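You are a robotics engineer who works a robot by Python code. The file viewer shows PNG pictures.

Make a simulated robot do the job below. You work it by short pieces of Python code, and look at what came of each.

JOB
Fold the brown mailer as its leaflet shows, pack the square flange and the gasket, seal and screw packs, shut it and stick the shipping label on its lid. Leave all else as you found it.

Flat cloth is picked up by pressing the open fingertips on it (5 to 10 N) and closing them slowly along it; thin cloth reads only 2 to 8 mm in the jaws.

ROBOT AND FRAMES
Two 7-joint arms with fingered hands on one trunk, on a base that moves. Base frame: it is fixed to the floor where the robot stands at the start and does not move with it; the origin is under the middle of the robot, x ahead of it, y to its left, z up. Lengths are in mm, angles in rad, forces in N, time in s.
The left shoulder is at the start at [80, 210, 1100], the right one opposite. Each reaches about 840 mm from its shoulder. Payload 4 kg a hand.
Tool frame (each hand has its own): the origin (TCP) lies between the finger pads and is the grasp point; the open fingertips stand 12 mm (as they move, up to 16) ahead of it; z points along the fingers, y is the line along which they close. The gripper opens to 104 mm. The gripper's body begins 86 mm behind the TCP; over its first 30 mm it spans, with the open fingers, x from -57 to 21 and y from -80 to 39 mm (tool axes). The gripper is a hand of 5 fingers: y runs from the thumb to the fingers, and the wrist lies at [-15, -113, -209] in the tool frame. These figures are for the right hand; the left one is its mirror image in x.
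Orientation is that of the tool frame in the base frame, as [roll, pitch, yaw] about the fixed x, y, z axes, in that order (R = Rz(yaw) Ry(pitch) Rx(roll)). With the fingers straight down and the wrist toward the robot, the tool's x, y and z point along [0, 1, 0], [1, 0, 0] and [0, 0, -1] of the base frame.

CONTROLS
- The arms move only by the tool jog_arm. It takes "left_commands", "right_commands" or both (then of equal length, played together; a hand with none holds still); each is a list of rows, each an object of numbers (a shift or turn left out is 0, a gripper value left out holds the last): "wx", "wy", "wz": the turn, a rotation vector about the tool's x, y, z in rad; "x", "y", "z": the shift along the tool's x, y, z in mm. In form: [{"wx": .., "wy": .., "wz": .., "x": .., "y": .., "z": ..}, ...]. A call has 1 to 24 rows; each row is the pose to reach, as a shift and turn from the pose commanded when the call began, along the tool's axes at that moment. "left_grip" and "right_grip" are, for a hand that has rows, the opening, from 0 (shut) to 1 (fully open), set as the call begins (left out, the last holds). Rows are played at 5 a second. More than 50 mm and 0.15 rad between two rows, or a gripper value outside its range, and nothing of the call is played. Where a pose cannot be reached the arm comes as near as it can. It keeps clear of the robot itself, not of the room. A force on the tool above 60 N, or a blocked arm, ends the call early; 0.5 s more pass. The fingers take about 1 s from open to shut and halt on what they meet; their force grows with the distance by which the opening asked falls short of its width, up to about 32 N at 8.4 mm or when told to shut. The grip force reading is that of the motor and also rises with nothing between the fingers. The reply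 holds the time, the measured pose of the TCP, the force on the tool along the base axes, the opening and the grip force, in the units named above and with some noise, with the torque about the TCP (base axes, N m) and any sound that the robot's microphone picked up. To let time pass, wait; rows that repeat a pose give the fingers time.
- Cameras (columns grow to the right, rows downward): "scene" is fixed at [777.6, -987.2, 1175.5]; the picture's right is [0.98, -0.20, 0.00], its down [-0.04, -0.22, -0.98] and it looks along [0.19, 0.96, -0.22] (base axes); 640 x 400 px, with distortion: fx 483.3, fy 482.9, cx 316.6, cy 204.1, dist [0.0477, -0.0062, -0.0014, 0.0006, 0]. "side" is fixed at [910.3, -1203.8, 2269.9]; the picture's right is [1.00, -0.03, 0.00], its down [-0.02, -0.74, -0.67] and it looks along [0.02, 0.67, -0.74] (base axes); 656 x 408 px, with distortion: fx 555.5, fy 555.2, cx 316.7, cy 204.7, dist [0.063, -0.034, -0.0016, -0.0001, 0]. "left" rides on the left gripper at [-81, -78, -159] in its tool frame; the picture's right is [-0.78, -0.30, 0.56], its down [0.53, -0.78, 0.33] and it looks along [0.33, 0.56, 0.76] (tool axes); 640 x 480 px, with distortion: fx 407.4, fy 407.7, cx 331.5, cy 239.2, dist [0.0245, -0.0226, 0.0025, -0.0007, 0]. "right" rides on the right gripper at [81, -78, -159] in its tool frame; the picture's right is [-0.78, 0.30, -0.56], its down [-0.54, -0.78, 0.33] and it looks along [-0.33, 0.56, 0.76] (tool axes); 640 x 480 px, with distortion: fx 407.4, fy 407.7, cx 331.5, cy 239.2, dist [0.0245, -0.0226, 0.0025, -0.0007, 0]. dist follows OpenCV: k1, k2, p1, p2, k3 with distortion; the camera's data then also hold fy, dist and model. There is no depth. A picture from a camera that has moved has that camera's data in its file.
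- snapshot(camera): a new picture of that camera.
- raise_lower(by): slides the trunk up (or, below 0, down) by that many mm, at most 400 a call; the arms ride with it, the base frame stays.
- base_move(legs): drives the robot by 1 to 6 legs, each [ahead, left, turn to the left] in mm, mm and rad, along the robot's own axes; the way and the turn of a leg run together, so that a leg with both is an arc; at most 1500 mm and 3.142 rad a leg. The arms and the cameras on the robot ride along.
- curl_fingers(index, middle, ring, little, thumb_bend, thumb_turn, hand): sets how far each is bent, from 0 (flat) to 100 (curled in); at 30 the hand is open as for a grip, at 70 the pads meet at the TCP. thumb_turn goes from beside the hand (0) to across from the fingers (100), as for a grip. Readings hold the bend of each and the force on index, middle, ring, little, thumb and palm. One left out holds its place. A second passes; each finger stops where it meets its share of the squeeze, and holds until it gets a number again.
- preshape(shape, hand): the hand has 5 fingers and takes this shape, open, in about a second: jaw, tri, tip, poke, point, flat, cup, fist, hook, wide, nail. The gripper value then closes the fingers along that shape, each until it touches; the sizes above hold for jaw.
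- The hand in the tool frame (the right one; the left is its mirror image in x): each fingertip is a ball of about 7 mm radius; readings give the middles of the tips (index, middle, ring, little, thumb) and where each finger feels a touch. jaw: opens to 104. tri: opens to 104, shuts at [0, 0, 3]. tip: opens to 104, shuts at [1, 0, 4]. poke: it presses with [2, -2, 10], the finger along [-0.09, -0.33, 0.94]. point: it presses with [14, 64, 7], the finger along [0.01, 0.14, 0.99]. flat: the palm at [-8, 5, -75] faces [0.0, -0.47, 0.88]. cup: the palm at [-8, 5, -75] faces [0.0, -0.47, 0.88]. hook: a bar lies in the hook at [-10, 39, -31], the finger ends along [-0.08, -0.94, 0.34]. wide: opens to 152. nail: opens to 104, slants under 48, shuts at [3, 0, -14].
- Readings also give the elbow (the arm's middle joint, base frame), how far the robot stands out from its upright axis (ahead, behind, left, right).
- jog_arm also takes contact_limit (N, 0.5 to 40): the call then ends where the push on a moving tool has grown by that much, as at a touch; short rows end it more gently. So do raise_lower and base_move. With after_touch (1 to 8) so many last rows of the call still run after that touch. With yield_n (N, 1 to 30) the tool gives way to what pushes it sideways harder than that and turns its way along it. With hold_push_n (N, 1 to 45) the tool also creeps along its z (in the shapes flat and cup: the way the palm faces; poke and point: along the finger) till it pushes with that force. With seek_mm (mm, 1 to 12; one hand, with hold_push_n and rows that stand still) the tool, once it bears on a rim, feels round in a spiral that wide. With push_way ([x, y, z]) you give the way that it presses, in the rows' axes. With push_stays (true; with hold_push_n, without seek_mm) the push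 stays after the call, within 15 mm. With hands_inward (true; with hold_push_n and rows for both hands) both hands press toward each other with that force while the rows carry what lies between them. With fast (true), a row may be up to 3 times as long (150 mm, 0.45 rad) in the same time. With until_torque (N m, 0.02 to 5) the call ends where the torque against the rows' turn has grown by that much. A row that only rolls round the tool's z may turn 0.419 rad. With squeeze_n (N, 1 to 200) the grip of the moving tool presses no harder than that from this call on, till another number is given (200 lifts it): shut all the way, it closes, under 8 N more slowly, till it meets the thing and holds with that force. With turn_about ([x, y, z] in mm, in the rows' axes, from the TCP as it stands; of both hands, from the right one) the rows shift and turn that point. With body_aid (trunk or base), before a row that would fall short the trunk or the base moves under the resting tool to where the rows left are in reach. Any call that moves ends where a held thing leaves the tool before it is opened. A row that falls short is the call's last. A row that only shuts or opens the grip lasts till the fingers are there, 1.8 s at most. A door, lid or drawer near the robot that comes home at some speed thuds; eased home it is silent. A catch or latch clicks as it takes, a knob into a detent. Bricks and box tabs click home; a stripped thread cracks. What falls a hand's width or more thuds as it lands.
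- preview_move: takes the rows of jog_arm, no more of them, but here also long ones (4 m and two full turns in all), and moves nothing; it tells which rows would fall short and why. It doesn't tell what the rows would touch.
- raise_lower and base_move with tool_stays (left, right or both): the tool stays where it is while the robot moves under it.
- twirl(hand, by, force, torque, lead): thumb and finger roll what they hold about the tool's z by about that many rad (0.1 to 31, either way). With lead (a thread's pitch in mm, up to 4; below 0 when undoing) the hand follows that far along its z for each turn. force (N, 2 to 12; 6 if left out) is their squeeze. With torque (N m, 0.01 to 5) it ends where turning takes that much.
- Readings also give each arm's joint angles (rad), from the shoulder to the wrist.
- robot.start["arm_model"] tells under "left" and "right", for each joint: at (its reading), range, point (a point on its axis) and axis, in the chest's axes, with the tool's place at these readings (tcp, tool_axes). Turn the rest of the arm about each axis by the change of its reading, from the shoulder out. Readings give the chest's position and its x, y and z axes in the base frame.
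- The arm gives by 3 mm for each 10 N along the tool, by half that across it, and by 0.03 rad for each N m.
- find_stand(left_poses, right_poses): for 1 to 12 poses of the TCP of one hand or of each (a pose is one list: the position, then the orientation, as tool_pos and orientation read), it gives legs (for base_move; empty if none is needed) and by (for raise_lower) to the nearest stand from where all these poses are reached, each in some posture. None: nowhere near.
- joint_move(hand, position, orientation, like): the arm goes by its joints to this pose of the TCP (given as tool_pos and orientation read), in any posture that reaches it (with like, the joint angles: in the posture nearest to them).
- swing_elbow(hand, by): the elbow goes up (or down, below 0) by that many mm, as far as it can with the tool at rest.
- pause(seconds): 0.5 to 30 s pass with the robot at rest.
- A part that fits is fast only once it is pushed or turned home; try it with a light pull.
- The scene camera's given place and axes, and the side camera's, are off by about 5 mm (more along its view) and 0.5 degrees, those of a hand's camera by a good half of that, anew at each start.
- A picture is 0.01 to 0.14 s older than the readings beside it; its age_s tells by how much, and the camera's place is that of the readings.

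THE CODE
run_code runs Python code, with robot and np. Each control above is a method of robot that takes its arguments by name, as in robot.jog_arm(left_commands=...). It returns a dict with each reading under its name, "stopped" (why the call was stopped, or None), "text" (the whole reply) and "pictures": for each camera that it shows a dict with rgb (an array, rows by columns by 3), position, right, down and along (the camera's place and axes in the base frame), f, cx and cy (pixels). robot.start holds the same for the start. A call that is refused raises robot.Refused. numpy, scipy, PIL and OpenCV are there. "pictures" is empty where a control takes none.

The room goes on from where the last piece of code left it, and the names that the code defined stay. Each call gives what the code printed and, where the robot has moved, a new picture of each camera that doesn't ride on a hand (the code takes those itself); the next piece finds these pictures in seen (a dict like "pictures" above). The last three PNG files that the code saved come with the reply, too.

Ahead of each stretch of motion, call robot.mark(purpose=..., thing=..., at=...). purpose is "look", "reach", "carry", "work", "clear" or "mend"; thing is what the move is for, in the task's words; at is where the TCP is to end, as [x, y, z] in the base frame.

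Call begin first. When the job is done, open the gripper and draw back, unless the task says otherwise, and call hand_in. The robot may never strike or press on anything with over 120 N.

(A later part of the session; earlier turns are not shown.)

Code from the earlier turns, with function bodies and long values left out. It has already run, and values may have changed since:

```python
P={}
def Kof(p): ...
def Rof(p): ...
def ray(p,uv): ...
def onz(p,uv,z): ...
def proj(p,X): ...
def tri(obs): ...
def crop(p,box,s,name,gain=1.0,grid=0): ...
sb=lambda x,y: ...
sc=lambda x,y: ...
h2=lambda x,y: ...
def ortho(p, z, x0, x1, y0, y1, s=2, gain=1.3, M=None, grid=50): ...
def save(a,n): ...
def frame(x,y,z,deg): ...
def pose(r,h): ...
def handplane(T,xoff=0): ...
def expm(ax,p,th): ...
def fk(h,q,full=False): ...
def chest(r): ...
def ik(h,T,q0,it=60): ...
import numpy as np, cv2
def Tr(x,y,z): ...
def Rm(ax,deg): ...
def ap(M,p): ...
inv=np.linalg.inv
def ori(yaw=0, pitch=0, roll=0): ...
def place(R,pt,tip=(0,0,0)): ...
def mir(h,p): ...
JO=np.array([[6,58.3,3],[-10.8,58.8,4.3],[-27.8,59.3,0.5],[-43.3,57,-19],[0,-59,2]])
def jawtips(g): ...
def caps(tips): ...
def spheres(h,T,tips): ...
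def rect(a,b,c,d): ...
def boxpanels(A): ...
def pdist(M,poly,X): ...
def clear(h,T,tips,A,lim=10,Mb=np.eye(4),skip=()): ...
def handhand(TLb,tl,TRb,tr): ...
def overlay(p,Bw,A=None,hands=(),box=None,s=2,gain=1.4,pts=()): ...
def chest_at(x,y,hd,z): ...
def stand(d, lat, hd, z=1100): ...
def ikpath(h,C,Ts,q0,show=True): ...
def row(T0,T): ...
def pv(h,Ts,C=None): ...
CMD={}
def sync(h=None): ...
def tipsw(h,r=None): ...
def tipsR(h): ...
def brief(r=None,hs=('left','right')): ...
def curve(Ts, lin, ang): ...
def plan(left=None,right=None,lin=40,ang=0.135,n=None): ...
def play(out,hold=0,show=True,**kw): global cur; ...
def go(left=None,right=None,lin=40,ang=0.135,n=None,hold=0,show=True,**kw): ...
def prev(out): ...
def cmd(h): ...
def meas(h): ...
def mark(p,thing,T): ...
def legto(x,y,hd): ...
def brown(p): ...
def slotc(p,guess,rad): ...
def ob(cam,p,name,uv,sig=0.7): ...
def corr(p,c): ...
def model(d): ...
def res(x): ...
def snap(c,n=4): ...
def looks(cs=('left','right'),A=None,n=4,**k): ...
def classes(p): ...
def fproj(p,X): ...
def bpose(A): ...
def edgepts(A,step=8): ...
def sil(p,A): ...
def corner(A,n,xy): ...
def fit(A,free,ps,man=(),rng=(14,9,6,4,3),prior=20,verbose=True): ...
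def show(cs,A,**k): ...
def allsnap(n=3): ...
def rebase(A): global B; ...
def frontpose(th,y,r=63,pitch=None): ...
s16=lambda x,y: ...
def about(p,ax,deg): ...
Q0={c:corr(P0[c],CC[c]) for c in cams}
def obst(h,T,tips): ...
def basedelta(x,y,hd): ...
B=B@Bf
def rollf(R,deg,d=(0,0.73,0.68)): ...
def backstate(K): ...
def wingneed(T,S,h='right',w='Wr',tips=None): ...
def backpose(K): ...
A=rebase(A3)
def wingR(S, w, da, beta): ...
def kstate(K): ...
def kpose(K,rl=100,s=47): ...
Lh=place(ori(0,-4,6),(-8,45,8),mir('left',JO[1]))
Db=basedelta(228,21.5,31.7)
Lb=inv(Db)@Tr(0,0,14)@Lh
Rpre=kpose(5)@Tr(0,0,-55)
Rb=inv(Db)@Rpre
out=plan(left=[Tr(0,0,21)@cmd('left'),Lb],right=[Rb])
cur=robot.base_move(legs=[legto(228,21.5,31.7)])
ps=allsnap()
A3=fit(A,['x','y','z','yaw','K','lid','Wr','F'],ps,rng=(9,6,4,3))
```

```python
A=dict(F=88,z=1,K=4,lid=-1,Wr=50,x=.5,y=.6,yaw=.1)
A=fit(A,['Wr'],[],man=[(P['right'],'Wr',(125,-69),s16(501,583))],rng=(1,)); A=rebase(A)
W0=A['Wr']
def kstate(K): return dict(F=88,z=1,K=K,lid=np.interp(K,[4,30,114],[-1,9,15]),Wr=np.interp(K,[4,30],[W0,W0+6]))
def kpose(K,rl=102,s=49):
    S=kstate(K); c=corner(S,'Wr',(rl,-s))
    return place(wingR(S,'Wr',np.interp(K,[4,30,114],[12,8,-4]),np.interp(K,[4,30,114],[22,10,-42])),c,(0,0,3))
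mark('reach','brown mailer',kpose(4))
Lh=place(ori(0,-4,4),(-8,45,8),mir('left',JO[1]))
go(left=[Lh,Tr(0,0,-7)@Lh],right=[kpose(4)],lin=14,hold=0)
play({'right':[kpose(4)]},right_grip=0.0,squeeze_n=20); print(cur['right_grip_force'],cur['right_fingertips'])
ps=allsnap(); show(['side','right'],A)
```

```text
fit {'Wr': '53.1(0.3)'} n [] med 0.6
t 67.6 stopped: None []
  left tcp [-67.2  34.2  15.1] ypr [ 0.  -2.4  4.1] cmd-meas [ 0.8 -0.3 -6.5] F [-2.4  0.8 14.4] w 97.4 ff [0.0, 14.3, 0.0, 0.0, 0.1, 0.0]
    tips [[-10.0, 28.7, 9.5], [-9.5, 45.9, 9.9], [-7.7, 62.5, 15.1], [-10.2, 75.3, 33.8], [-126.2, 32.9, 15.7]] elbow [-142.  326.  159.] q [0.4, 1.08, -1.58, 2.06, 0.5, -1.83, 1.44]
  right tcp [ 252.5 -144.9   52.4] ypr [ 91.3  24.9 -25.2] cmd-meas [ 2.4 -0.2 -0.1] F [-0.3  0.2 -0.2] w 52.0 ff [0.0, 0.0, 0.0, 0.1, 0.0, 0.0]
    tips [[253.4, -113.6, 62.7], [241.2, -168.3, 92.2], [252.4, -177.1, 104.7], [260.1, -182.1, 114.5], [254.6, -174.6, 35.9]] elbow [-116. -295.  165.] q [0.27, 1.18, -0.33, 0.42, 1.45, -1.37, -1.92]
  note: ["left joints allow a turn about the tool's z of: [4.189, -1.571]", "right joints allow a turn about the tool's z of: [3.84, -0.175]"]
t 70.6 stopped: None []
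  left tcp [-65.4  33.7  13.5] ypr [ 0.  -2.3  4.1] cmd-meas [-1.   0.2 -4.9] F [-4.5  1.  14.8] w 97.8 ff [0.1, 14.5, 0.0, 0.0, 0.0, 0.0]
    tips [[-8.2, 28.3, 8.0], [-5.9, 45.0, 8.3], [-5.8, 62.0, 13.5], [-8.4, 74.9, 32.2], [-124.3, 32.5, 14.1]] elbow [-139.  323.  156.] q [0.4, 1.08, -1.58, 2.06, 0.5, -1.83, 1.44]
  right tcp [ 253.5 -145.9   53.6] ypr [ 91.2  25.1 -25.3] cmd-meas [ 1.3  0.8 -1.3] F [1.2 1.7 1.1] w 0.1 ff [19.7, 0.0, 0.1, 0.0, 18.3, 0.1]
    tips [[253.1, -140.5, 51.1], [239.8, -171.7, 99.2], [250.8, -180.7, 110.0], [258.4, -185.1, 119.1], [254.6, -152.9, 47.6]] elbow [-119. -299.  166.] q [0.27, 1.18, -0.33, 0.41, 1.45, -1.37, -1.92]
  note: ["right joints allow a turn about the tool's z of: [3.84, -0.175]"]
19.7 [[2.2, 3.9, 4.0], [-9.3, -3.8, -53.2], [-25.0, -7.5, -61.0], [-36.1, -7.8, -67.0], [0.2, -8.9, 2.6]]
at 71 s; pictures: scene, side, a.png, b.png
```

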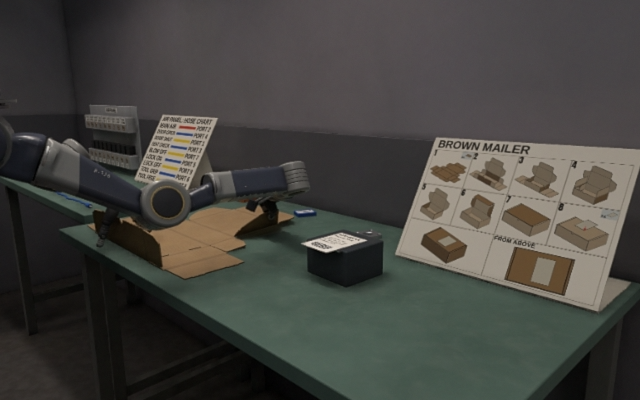

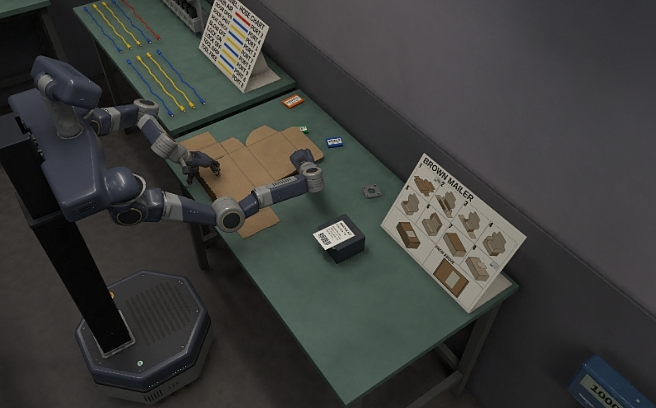

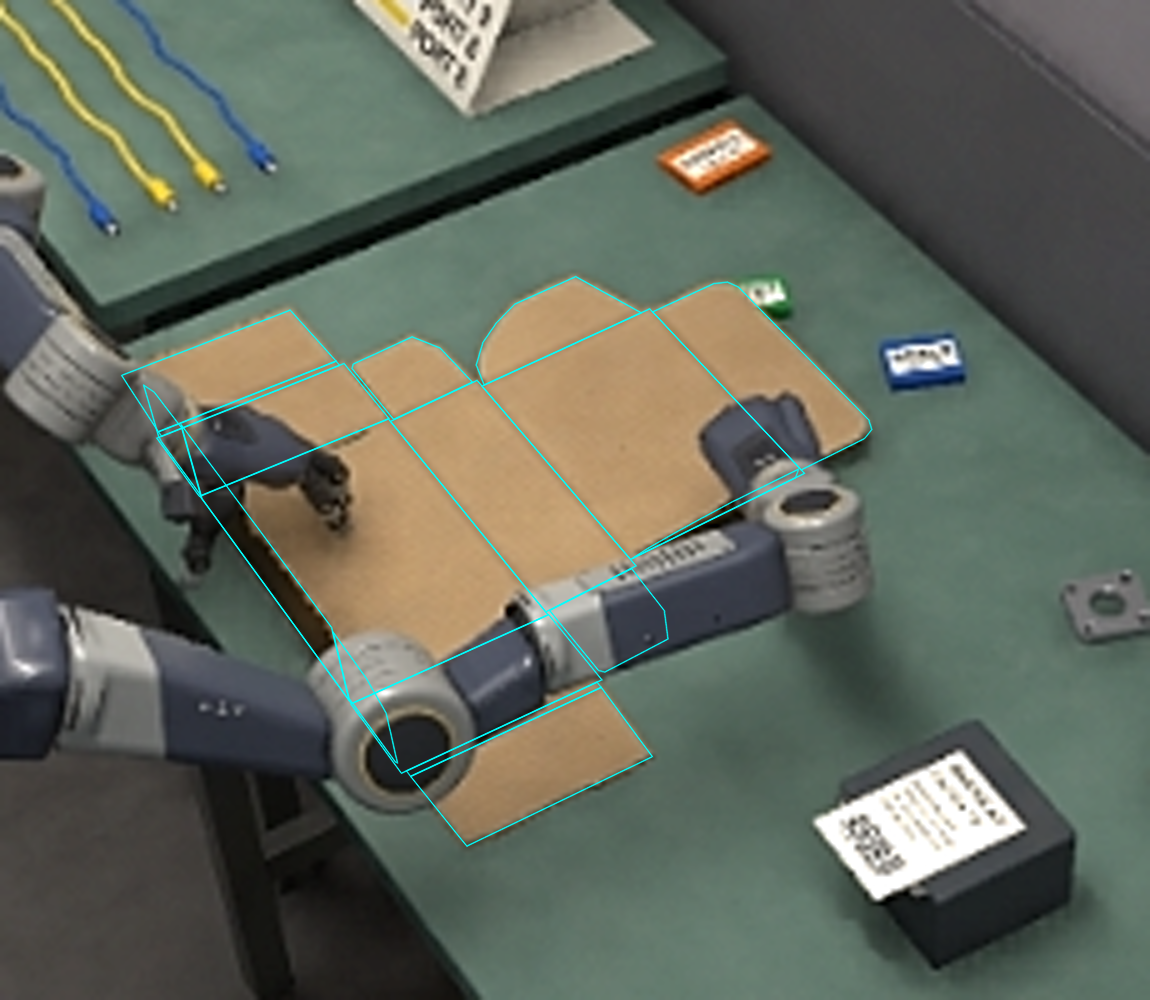

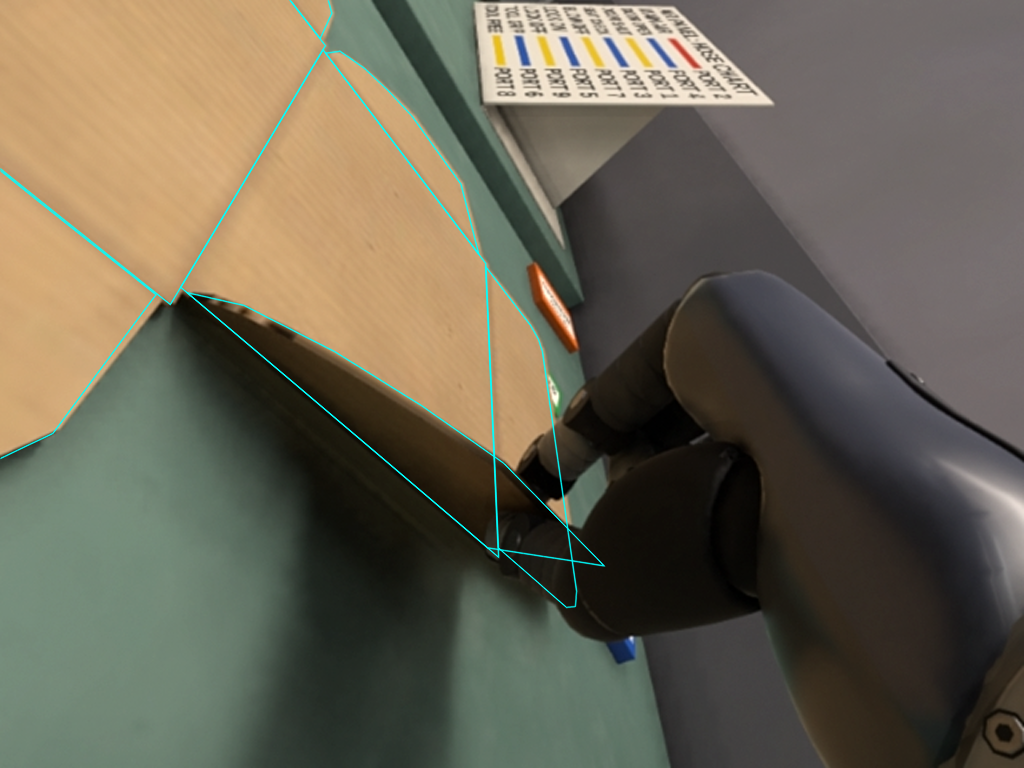

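```python
mark('work','brown mailer',kpose(114))
go(right=[kpose(K) for K in (12,20,30,42,55)],lin=22,ang=0.1)
if np.linalg.norm(cur['right_force'])<5.5 and cur['right_finger forces'][0]>10:
    go(right=[kpose(K) for K in (68,80,92,104)],lin=22,ang=0.1,hold=1); K=104
else: K=55
ps=allsnap()
A3=fit(kstate(K),['x','y','yaw','K','lid'],ps,rng=(9,6,4,3)); show(['side','scene','right'],A3)
```

```text
t 73.7 stopped: None []
  left tcp [-66.1  33.7  14. ] ypr [ 0.  -2.3  4. ] cmd-meas [-0.3  0.2 -5.4] F [-4.6 -0.3 14.8] w 98.3 ff [0.0, 14.1, 0.0, 0.0, 0.0, 0.0]
    tips [[-8.9, 28.2, 8.5], [-6.4, 44.8, 8.1], [-6.6, 62.0, 14.0], [-9.1, 74.9, 32.6], [-125.0, 32.4, 14.6]] elbow [-138.  323.  158.] q [0.4, 1.08, -1.58, 2.06, 0.5, -1.83, 1.44]
  right tcp [ 123.7 -141.8  174.5] ypr [114.7  10.8 -62.8] cmd-meas [1.2 0.8 0.2] F [2.6 0.9 0.9] w 0.1 ff [18.0, 0.0, 0.0, 0.1, 18.6, 0.1]
    tips [[124.1, -136.6, 171.5], [84.0, -170.7, 208.0], [88.4, -175.4, 224.7], [89.4, -175.9, 237.2], [128.6, -148.1, 171.5]] elbow [-214. -316.   66.] q [0.52, 0.75, -0.33, 1.51, 1.48, -1.5, -2.0]
  note: ["right joints allow a turn about the tool's z of: [1.745, -2.967]"]
t 76.0 stopped: None []
  left tcp [-65.7  33.8  13.8] ypr [ 0.  -2.3  4. ] cmd-meas [-0.7  0.1 -5.2] F [-0.9 -0.5 12.9] w 98.0 ff [0.0, 12.5, 0.0, 0.0, 0.0, 0.0]
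    tips [[-8.5, 28.3, 8.3], [-6.0, 44.6, 9.3], [-6.1, 62.1, 13.8], [-8.7, 75.0, 32.4], [-124.6, 32.5, 14.4]] elbow [-141.  325.  156.] q [0.4, 1.08, -1.58, 2.06, 0.5, -1.82, 1.44]
  right tcp [ -27.7 -141.5  145.7] ypr [120.3 -15.2 -78.9] cmd-meas [ 0.6  0.4 -0.5] F [-1.  -0.2  3.1] w 0.1 ff [18.4, 0.1, 0.0, 0.0, 19.2, 0.0]
    tips [[-26.1, -137.1, 141.8], [-77.0, -167.9, 165.8], [-82.7, -166.2, 183.2], [-85.2, -165.1, 194.8], [-22.1, -147.8, 146.2]] elbow [-343. -259.   -1.] q [0.74, 0.24, -0.32, 2.13, 1.4, -1.73, -2.46]
  note: ["right joints allow a turn about the tool's z of: [1.745, -2.967]"]
fit {'x': '0.5(0.2)', 'y': '0.1(0.5)', 'yaw': '-1.1(0.1)', 'K': '103.6(0.2)', 'lid': '12.3(0.4)'} n [32, 81, 146, 281] med 0.66
at 77 s; pictures: scene, side, a.png, b.png, c.png
```

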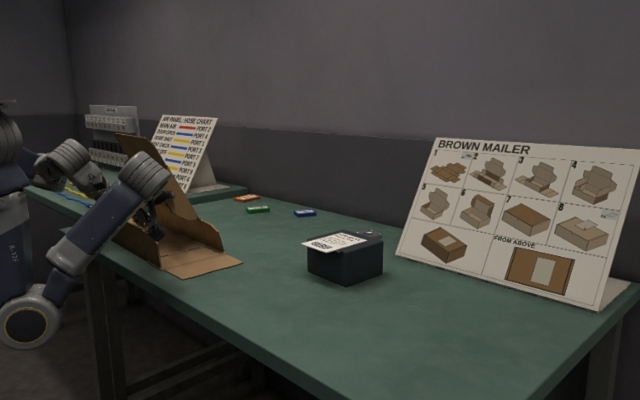

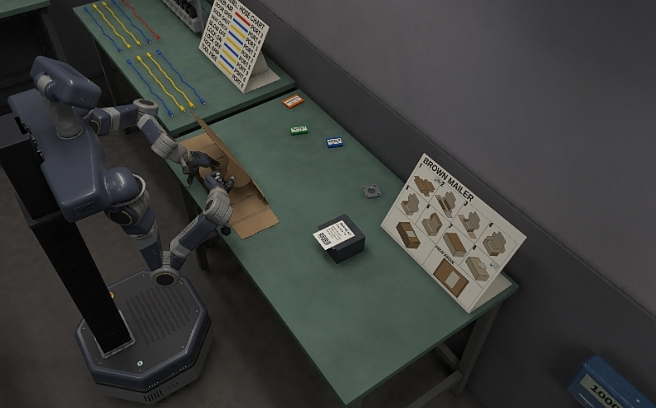

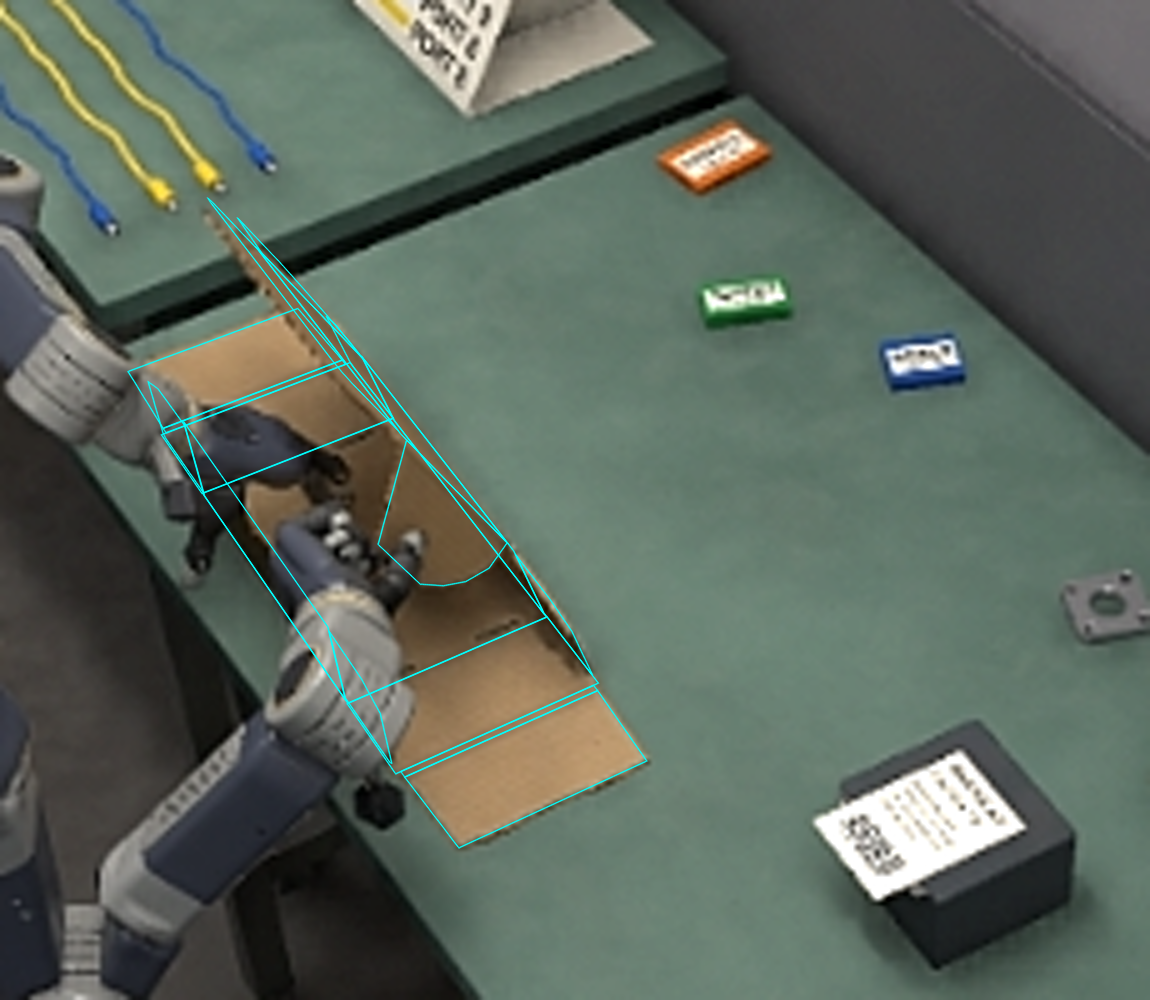

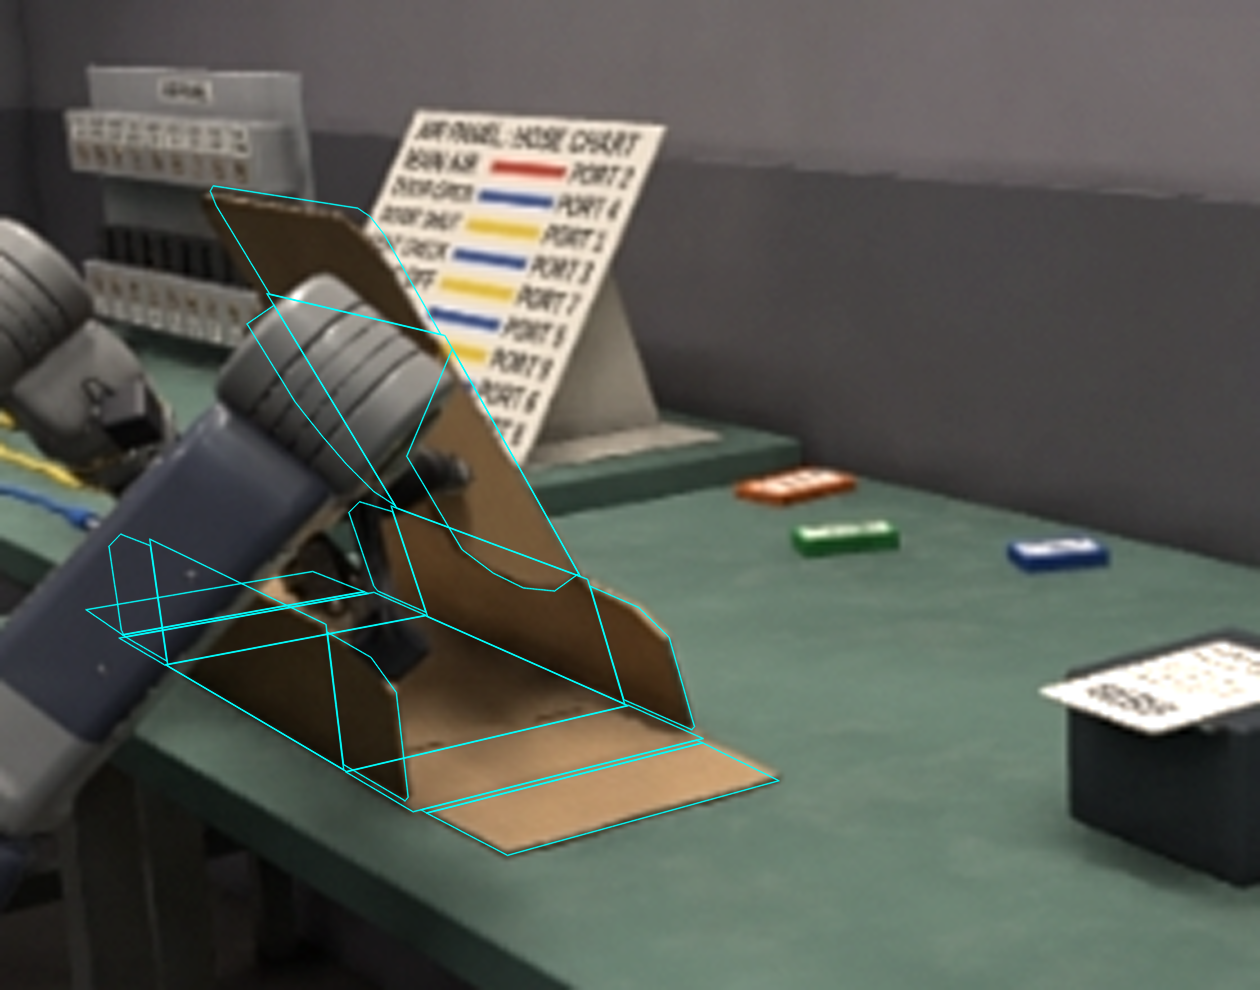

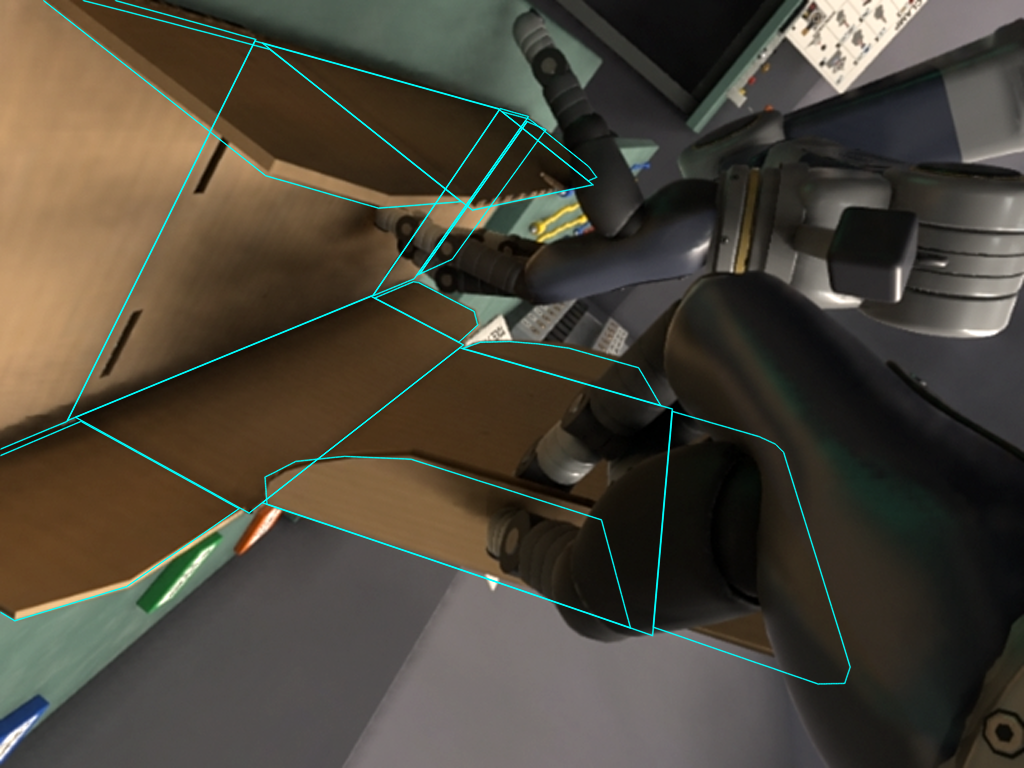

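```python
A3=rebase(A3)
def kpose2(K,lid,W,da,beta,rl=103.5,s=49):
    S=dict(F=88,z=1,K=K,lid=lid,Wr=W); return place(wingR(S,'Wr',da,beta),corner(S,'Wr',(rl,-s)),(0,0,3))
print(kpose2(103.6,13,W0+6,-2.5,-36)[:3,3],cmd('right')[:3,3])
Tp=kpose2(113.5,13.5,W0+6,-3,-42); print(handhand(meas('left'),JO,Tp,tipsR('right')),clear('left',meas('left'),JO,dict(F=88,K=114,lid=16),30,skip=('base','F')))
go(right=[Tp],lin=14,hold=1)
ps=allsnap(2); A4=fit(dict(F=88,z=1,K=113,lid=13,Wr=W0+6),['x','y','yaw','K','lid'],ps,rng=(6,4,3))
go(right=[kpose2(102,7,W0+3,0,-36),kpose2(88,0,W0,2,-28)],lin=20,hold=1)
ps=allsnap(); A4=fit(dict(F=88,z=1,K=88,lid=0,Wr=W0),['x','y','yaw','K','lid'],ps,rng=(9,6,4,3)); show(['scene','right'],A4)
save(ortho(Q0['side'],-1.5,-260,40,-500,450,1.5,M=B,grid=50,gain=1.6),'c.png')
```

```text
[ -25.1 -141.   149.2] [ -24.7 -141.7  145.2]
(41.9, 'cam', 'ring1') [('lid', 'palm', 26.3), ('tuck', 'wrist', 22.6), ('table', 'middle3', 2.7)]
t 77.8 stopped: None []
  left tcp [-65.4  32.5  13.6] ypr [ 1.  -2.2  4. ] cmd-meas [-2.1 -0.  -5. ] F [-2.5 -0.9 14. ] w 98.4 ff [0.1, 14.0, 0.0, 0.0, 0.1, 0.1]
    tips [[-8.1, 28.0, 8.2], [-7.2, 45.1, 7.8], [-6.4, 61.8, 13.7], [-9.2, 74.6, 32.4], [-124.3, 30.1, 14.1]] elbow [-145.  321.  158.] q [0.4, 1.09, -1.58, 2.06, 0.5, -1.82, 1.44]
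  right tcp [ -50.9 -140.8  129.4] ypr [118.1 -19.7 -80.5] cmd-meas [ 1.1 -0.2 -0.9] F [ 3.3  1.2 -0.5] w 0.1 ff [19.5, 0.0, 0.1, 0.0, 19.4, 0.0]
    tips [[-48.9, -137.1, 126.0], [-102.1, -164.6, 147.8], [-108.8, -161.9, 164.7], [-112.0, -160.0, 176.0], [-45.6, -147.2, 130.6]] elbow [-378. -228.   -1.] q [0.78, 0.06, -0.3, 2.26, 1.31, -1.75, -2.6]
  note: ["right joints allow a turn about the tool's z of: [1.396, -1.222]"]
fit {'x': '0.4(0.1)', 'y': '1.2(0.6)', 'yaw': '-0.2(0.1)', 'K': '112.7(0.2)', 'lid': '14.1(0.4)'} n [16, 70, 166, 335] med 0.64
t 79.4 stopped: None []
  left tcp [-65.6  32.3  13.6] ypr [ 1.  -2.2  4. ] cmd-meas [-2.   0.1 -5. ] F [-1.2 -1.  13.3] w 98.3 ff [0.0, 13.1, 0.0, 0.0, 0.0, 0.1]
    tips [[-8.2, 27.8, 8.2], [-7.3, 44.9, 7.8], [-6.5, 61.7, 13.7], [-9.3, 74.5, 32.4], [-124.4, 30.0, 14.1]] elbow [-145.  321.  158.] q [0.4, 1.09, -1.58, 2.06, 0.5, -1.83, 1.44]
  right tcp [  46.9 -145.6  182.4] ypr [125.4   1.5 -60.5] cmd-meas [-2.4  0.1  0.8] F [ 1.2  1.2 -3.3] w 0.1 ff [19.6, 0.0, 0.0, 0.1, 19.3, 0.0]
    tips [[46.9, -141.4, 179.0], [11.2, -176.1, 218.9], [13.1, -175.8, 237.2], [15.6, -175.5, 248.8], [53.1, -152.4, 181.2]] elbow [-220. -333.   64.] q [0.61, 0.74, -0.34, 1.72, 1.53, -1.75, -1.97]
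  note: ["right joints allow a turn about the tool's z of: [3.665, -2.443]"]
fit {'x': '0.3(0.2)', 'y': '0.4(0.5)', 'yaw': '0.0(0.1)', 'K': '87.2(0.3)', 'lid': '0.2(0.4)'} n [35, 77, 147, 210] med 0.76
at 79 s; pictures: scene, side, a.png, b.png, c.png
```

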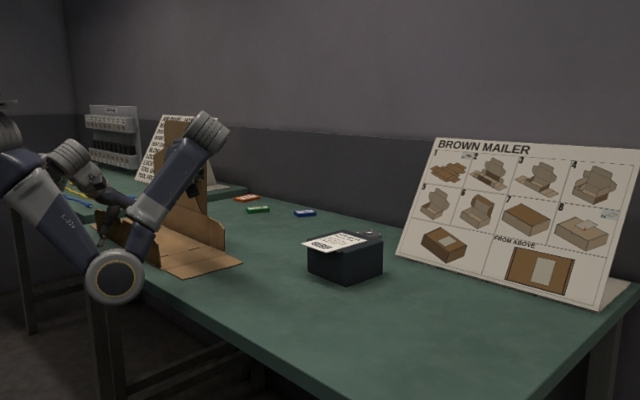

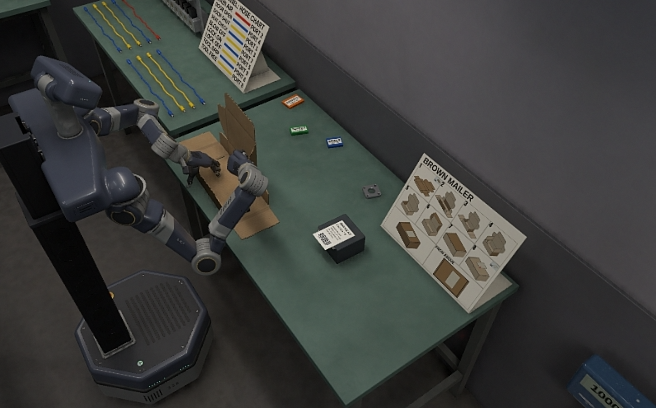

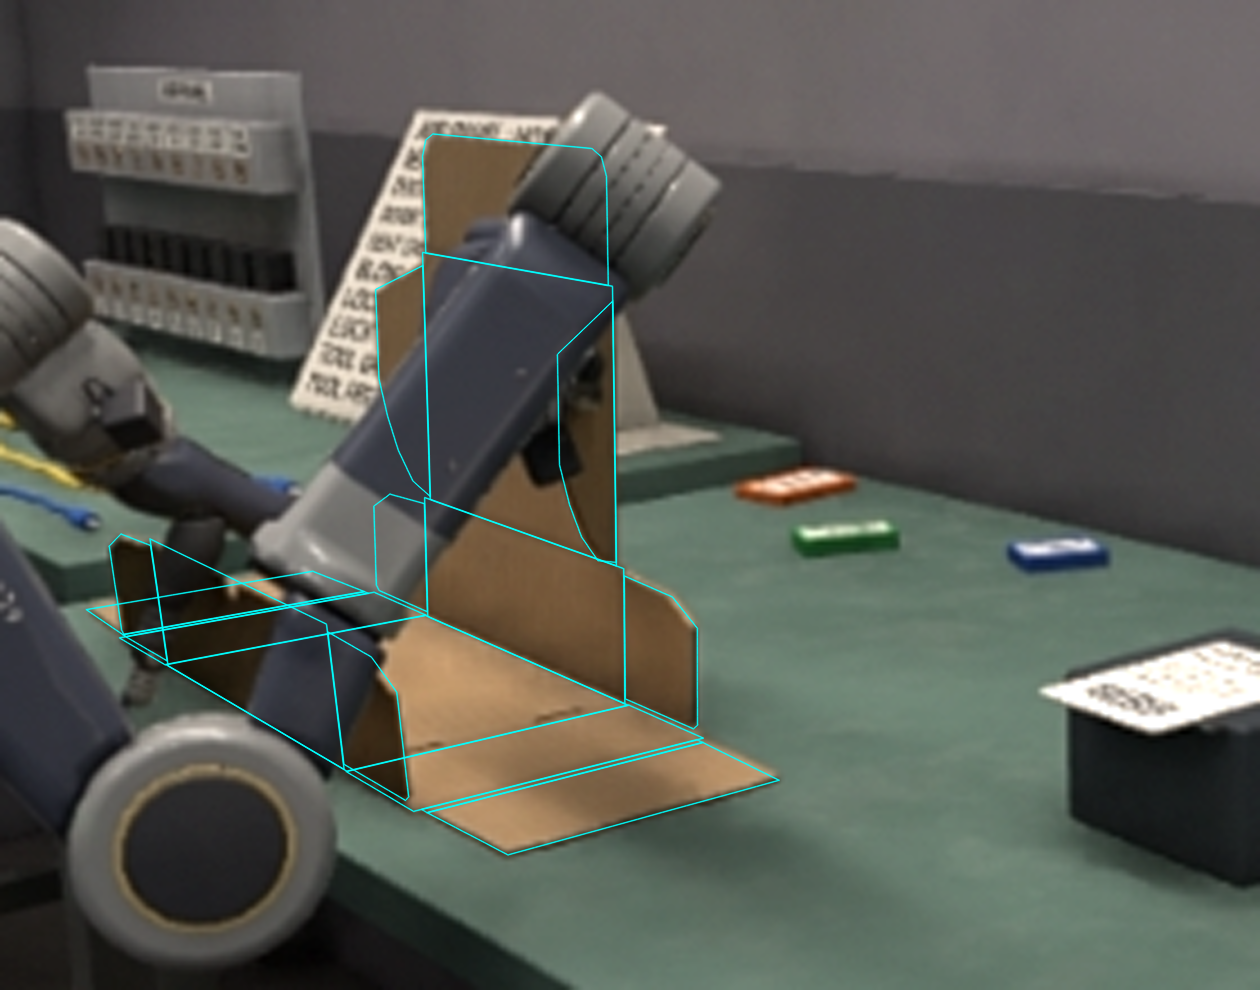

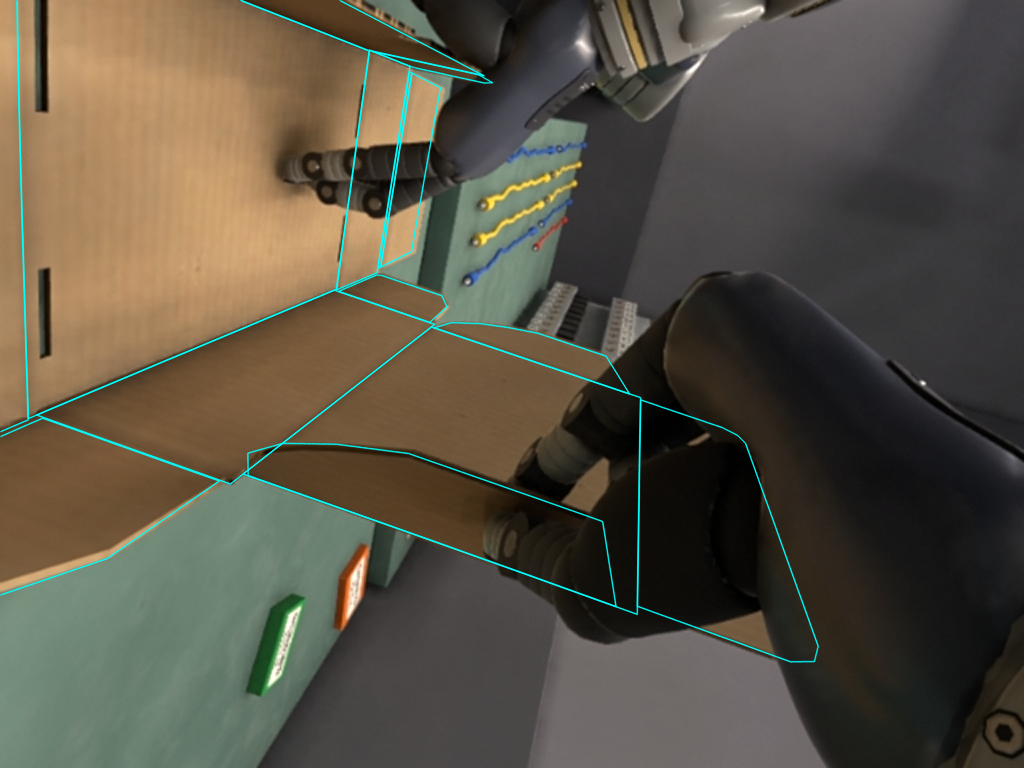

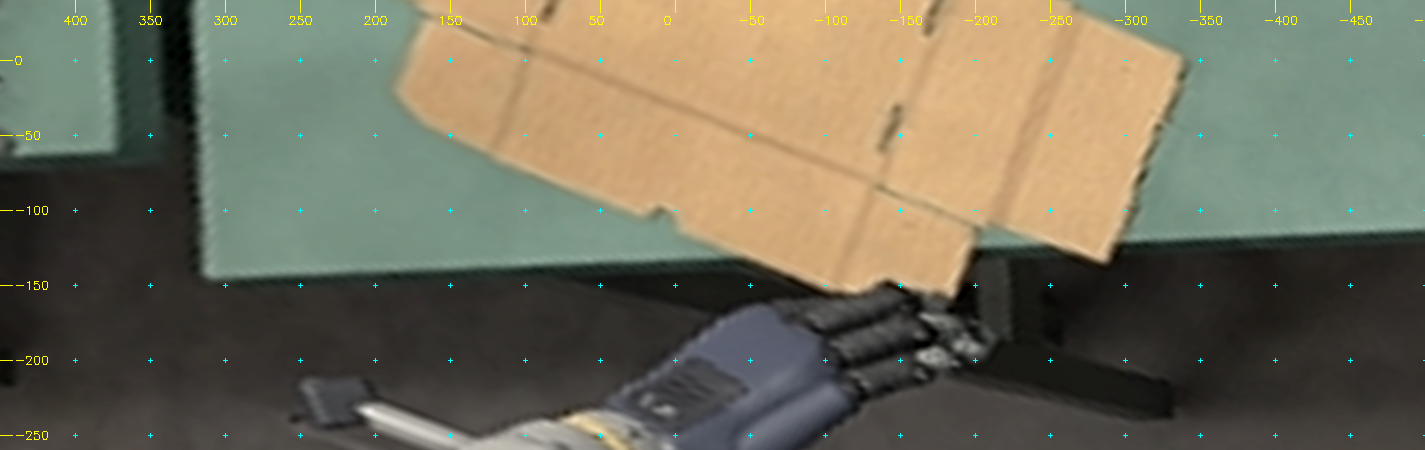

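```python
A=dict(F=88,z=1,K=87.3,lid=0,Wr=W0)
# claw: fingers a little closed, thumb near the TCP
CLAW=np.array([[6,48.5,5],[-11,49,6],[-27.5,49.5,2],[-43,48,-17],[0,-11,3.]])
def touch(h,T,tips,M,poly,nrm,gap=0,only=None):
    for _ in range(5):
        Sp,Rr,N=spheres(h,T,tips)
        k=np.array([only is None or n.startswith(only) for n in N])
        d=(pdist(M,poly,Sp[k])-Rr[k]).min(); T=Tr(*(nrm*(d-gap)))@T
    return T
def earpose(h,e,al,S,R,tips,r=61,z=36,f=0,gap=0):
    M,poly=boxpanels({**S,e:al})[e]; sy=np.sign(poly[2,1])
    T=place(R,ap(M,[z,sy*r,-9-gap]),mir(h,tips[f]))
    return touch(h,T,tips,M,poly,M[:3,2],gap) 
def FLpose(al,gap=0,S=A): return earpose('left','Fl',al,S,ori(np.interp(al,[0,116],[-20,-85]),20),CLAW,r=58,f=1,gap=gap)
def KLpose(al,gap=0,S=A): return earpose('left','Kl',al,S,ori(np.interp(al,[0,30,116],[-5,-12,-50]),np.interp(al,[0,116],[0,8]),np.interp(al,[0,60,116],[-16,-16,-10])),CLAW,r=62,gap=gap)
Rh=place(ori(0,-4,-9),(-8,-30,8),JO[1])
for al in (0,30,60,90,116):
    T=FLpose(al); print('F',al,ap(T,mir('left',CLAW[[0,1]])).round(0).tolist(),clear('left',T,CLAW,{**A,'Fl':al},12),handhand(T,CLAW,Rh,JO)[0])
for al in (0,15,30,60,90,116):
    T=KLpose(al); print('K',al,ap(T,mir('left',CLAW[[0,4]])).round(0).tolist(),clear('left',T,CLAW,{**A,'Fl':90,'Kl':al},12),handhand(T,CLAW,Rh,JO)[0])
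A5={**A,'Fl':90,'Kl':90}
def SLpose(th,gap=0,S=A5):
    M,poly=boxpanels({**S,'Sl':th})['Sl']
    T=place(ori(np.interp(th,[0,90],[-15,-35]),np.interp(th,[0,90],[78,65])),ap(M,[60,68,-9-gap]),mir('left',CLAW[0]))
    return touch('left',T,CLAW,M,poly,M[:3,2],gap)
for th in (0,15,30,60,88):
    T=SLpose(th); print('S',th,ap(T,mir('left',CLAW)).round(0).tolist(),clear('left',T,CLAW,{**A5,'Sl':th},12),handhand(T,CLAW,Rh,JO)[0])
prev(plan(left=[FLpose(0),FLpose(116),KLpose(0),KLpose(116),Tr(-60,60,20)@SLpose(0),SLpose(0),SLpose(45),SLpose(88)]))
prev(plan(right=[Tr(0,0,80)@Rh,Rh]))
ikpath('left',chest(cur),[B@T for T in [FLpose(0),FLpose(116),KLpose(0),KLpose(116),SLpose(0),SLpose(45),SLpose(88)]],cur['left_joint angles']);
```

```text
F 0 [[-100.0, 165.0, 35.0], [-94.0, 181.0, 35.0]] [('Fl', 'ring3', 0.0), ('table', 'thumb3', 11.0)] 71.0
F 30 [[-71.0, 165.0, 36.0], [-60.0, 178.0, 36.0]] [('Fl', 'ring3', 0.0)] 83.5
F 60 [[-49.0, 151.0, 37.0], [-35.0, 160.0, 37.0]] [('Fl', 'index3', -0.0), ('Sl', 'thumb3', 11.1), ('Tl', 'thumb3', 11.4)] 90.9
F 90 [[-39.0, 131.0, 38.0], [-23.0, 136.0, 37.0]] [('Fl', 'index3', -0.0), ('Sl', 'thumb3', 11.5)] 94.5
F 116 [[-39.0, 112.0, 38.0], [-22.0, 112.0, 37.0]] [('Fl', 'index3', 0.0), ('Sl', 'thumb3', 11.5)] 92.0
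K 0 [[95.0, 185.0, 34.0], [36.0, 196.0, 35.0]] [('Kl', 'index2', -0.0)] 92.5
K 15 [[76.0, 186.0, 35.0], [19.0, 201.0, 34.0]] [('Kl', 'index2', 0.0)] 82.8
K 30 [[59.0, 182.0, 36.0], [2.0, 200.0, 34.0]] [('Kl', 'index2', 0.0)] 74.0
K 60 [[32.0, 161.0, 37.0], [-19.0, 192.0, 33.0]] [('Kl', 'index3', 0.0)] 74.7
K 90 [[19.0, 131.0, 38.0], [-23.0, 173.0, 32.0]] [('Kl', 'index3', 0.0)] 67.9
K 116 [[22.0, 103.0, 38.0], [-11.0, 153.0, 30.0]] [('Kl', 'middle2', 0.0)] 64.8
S 0 [[-68.0, 186.0, -20.0], [-63.0, 202.0, -20.0], [-62.0, 219.0, -19.0], [-76.0, 239.0, -16.0], [-80.0, 196.0, -78.0]] [('Sl', 'middle2', -0.0), ('Tl', 'middle2', 0.4), ('Il', 'middle2', 0.7), ('table', 'wrist', -183.7)] 182.9
S 15 [[-68.0, 187.0, 3.0], [-62.0, 203.0, 3.0], [-60.0, 220.0, 4.0], [-73.0, 240.0, 8.0], [-82.0, 198.0, -55.0]] [('Sl', 'middle2', -0.0), ('Tl', 'middle2', -1.8), ('Il', 'middle2', -1.8), ('table', 'wrist', -151.6)] 166.0
S 30 [[-68.0, 182.0, 22.0], [-61.0, 197.0, 22.0], [-58.0, 214.0, 24.0], [-70.0, 235.0, 28.0], [-83.0, 195.0, -35.0]] [('Sl', 'index3', 0.0), ('Tl', 'middle2', -0.3), ('Il', 'middle2', -0.5), ('table', 'wrist', -122.9)] 148.1
S 60 [[-68.0, 163.0, 47.0], [-59.0, 178.0, 47.0], [-54.0, 194.0, 49.0], [-63.0, 216.0, 54.0], [-85.0, 179.0, -8.0]] [('Sl', 'index3', 0.0), ('Tl', 'index2', 7.9), ('Il', 'middle2', 11.4), ('table', 'wrist', -78.7)] 117.8
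S 88 [[-68.0, 136.0, 59.0], [-57.0, 150.0, 59.0], [-51.0, 165.0, 61.0], [-57.0, 188.0, 67.0], [-87.0, 156.0, 5.0]] [('F', 'index3', 10.7), ('Fl', 'index3', 5.1), ('Sl', 'index3', -0.0), ('Tl', 'index3', 10.4), ('table', 'wrist', -48.6)] 93.4
preview (52 rows): ["left hand would fall short: row 2, 3, 4, 10, 20, 21, 22, 23, 24 (row 2: the arm would meet the robot's body; short by 10.0 mm and 0.017 rad; another posture of the arm reaches the last pose; with body_aid the robot looks for a place from which the rows are in reach)"]
preview (20 rows): ['right hand would fall short: row 16, 17, 18, 19, 20 (row 16: the arm would meet the other arm; short by 7.0 mm and 0.105 rad; the last pose is in reach with the trunk moved by -100.0 mm; with body_aid the robot looks for a place from which the rows are in reach)']
l [1.85, 1.51, -2.45, 2.48, -0.35, -0.44, 1.36] err 0 0.00 elbow box [-484.  476.  294.] wrist [-305.  262.  181.]
l [1.08, 1.66, -2.1, 1.59, -0.25, 0.88, 1.33] err 0 0.00 elbow box [-263.  466.  335.] wrist [-37. 338. 184.]
l [0.75, 2.14, -2.48, 1.81, 0.32, -0.01, 2.33] err 0 0.00 elbow box [-217.  373.  473.] wrist [-60. 278. 234.]
l [0.94, 1.92, -2.22, 1.77, -0.11, 0.37, 1.9] err 0 0.00 elbow box [-236.  429.  413.] wrist [-55. 286. 221.]
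l [1.87, 0.64, -2.57, 1.19, 0.56, 1.34, -0.04] err 32 0.07 elbow box [-453.  373.   67.] wrist [-261.  291. -150.]
l [1.87, 0.94, -2.57, 1.61, 0.58, 1.04, 0.02] err 23 0.05 elbow box [-472.  430.  135.] wrist [-263.  317.  -49.]
l [1.87, 1.06, -2.57, 1.82, 0.53, 0.84, 0.08] err 4 0.01 elbow box [-477.  446.  165.] wrist [-267.  305.    2.]
at 79 s; pictures: scene, side
```

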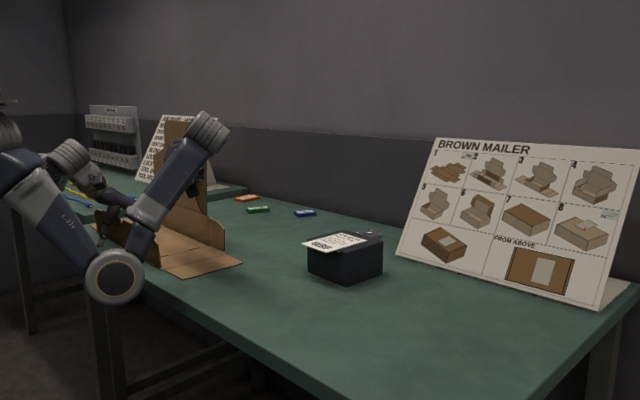

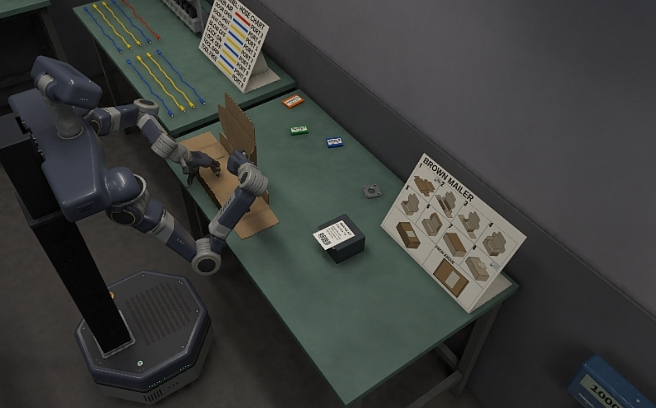

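```python
def baseto(Dm):
    x0,y0,h0=cur['robot x, y, heading']; M=B@Dm@inv(B)@frame(x0,y0,0,np.rad2deg(h0)); return legto(M[0,3],M[1,3],np.rad2deg(np.arctan2(M[1,0],M[0,0])))
TE=ap(B,[[-145,310,-1.5],[-112,-500,-1.5]])
def edge_x(y):
    a,b=ap(inv(B),TE); return a[0]+(b[0]-a[0])*(y-a[1])/(b[1]-a[1])
Dm=Tr(-82,0,0)@Rm('z',2.3)
mark('carry','brown mailer',Dm@cmd('left'))
go(left=[Tr(0,0,2.5)@cmd('left')],right=[Tr(0,0,-2)@cmd('right')],n=1,show=False); print(cur['left_force'])
dl=inv(pose(cur,'left'))@CMD['left']; dr=inv(pose(cur,'right'))@CMD['right']
cur=robot.base_move(legs=[baseto(Dm)]); sync(); CMD['left']=CMD['left']@dl; B=B@Dm; brief(); print(cur['robot x, y, heading'])
ps=allsnap(); A4=fit(A,['x','y','yaw','K','lid'],ps,rng=(14,9,6,4,3)); show(['side','left','scene'],A4)
A=rebase(A4); print([edge_x(y) for y in (-255,0,255)])
```

```text
[-0.7, -1.4, 10.3]
t 81.8 stopped: None []
  left tcp [-66.6  33.3  14.9] ypr [ 1.2 -2.8  4.1] cmd-meas [-1.5  1.1 -4.4] F [-2.2  2.  10.9] w 97.3 ff [0.0, 11.7, 0.0, 0.0, 0.0, 0.0]
    tips [[-9.3, 29.0, 8.9], [-11.0, 45.5, 8.9], [-7.6, 62.8, 14.5], [-8.3, 76.1, 34.1], [-127.3, 32.0, 15.9]] elbow [-149.  321.  159.] q [0.4, 1.09, -1.57, 2.06, 0.51, -1.83, 1.43]
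  right tcp [  44.5 -145.6  180.8] ypr [125.    1.2 -60.4] cmd-meas [0. 0. 0.] F [-0.2 -1.6 -0.4] w 0.1 ff [19.9, 0.1, 0.0, 0.0, 21.8, 0.1]
    tips [[44.6, -141.4, 177.4], [8.6, -175.7, 217.4], [10.5, -175.3, 235.7], [13.0, -175.0, 247.3], [50.7, -152.5, 179.6]] elbow [-220. -332.   59.] q [0.61, 0.73, -0.35, 1.73, 1.52, -1.75, -1.97]
[165.2, -38.4, 0.601]
fit {'x': '29.9(0.4)', 'y': '4.2(0.6)', 'yaw': '-11.2(0.1)', 'K': '83.7(0.4)', 'lid': '6.1(0.5)'} n [11, 45, 92, 190] med 0.95
[np.float64(-31.19110085669257), np.float64(-81.8121753108925), np.float64(-132.43324976509246)]
at 82 s; pictures: scene, side, a.png, b.png, c.png
```

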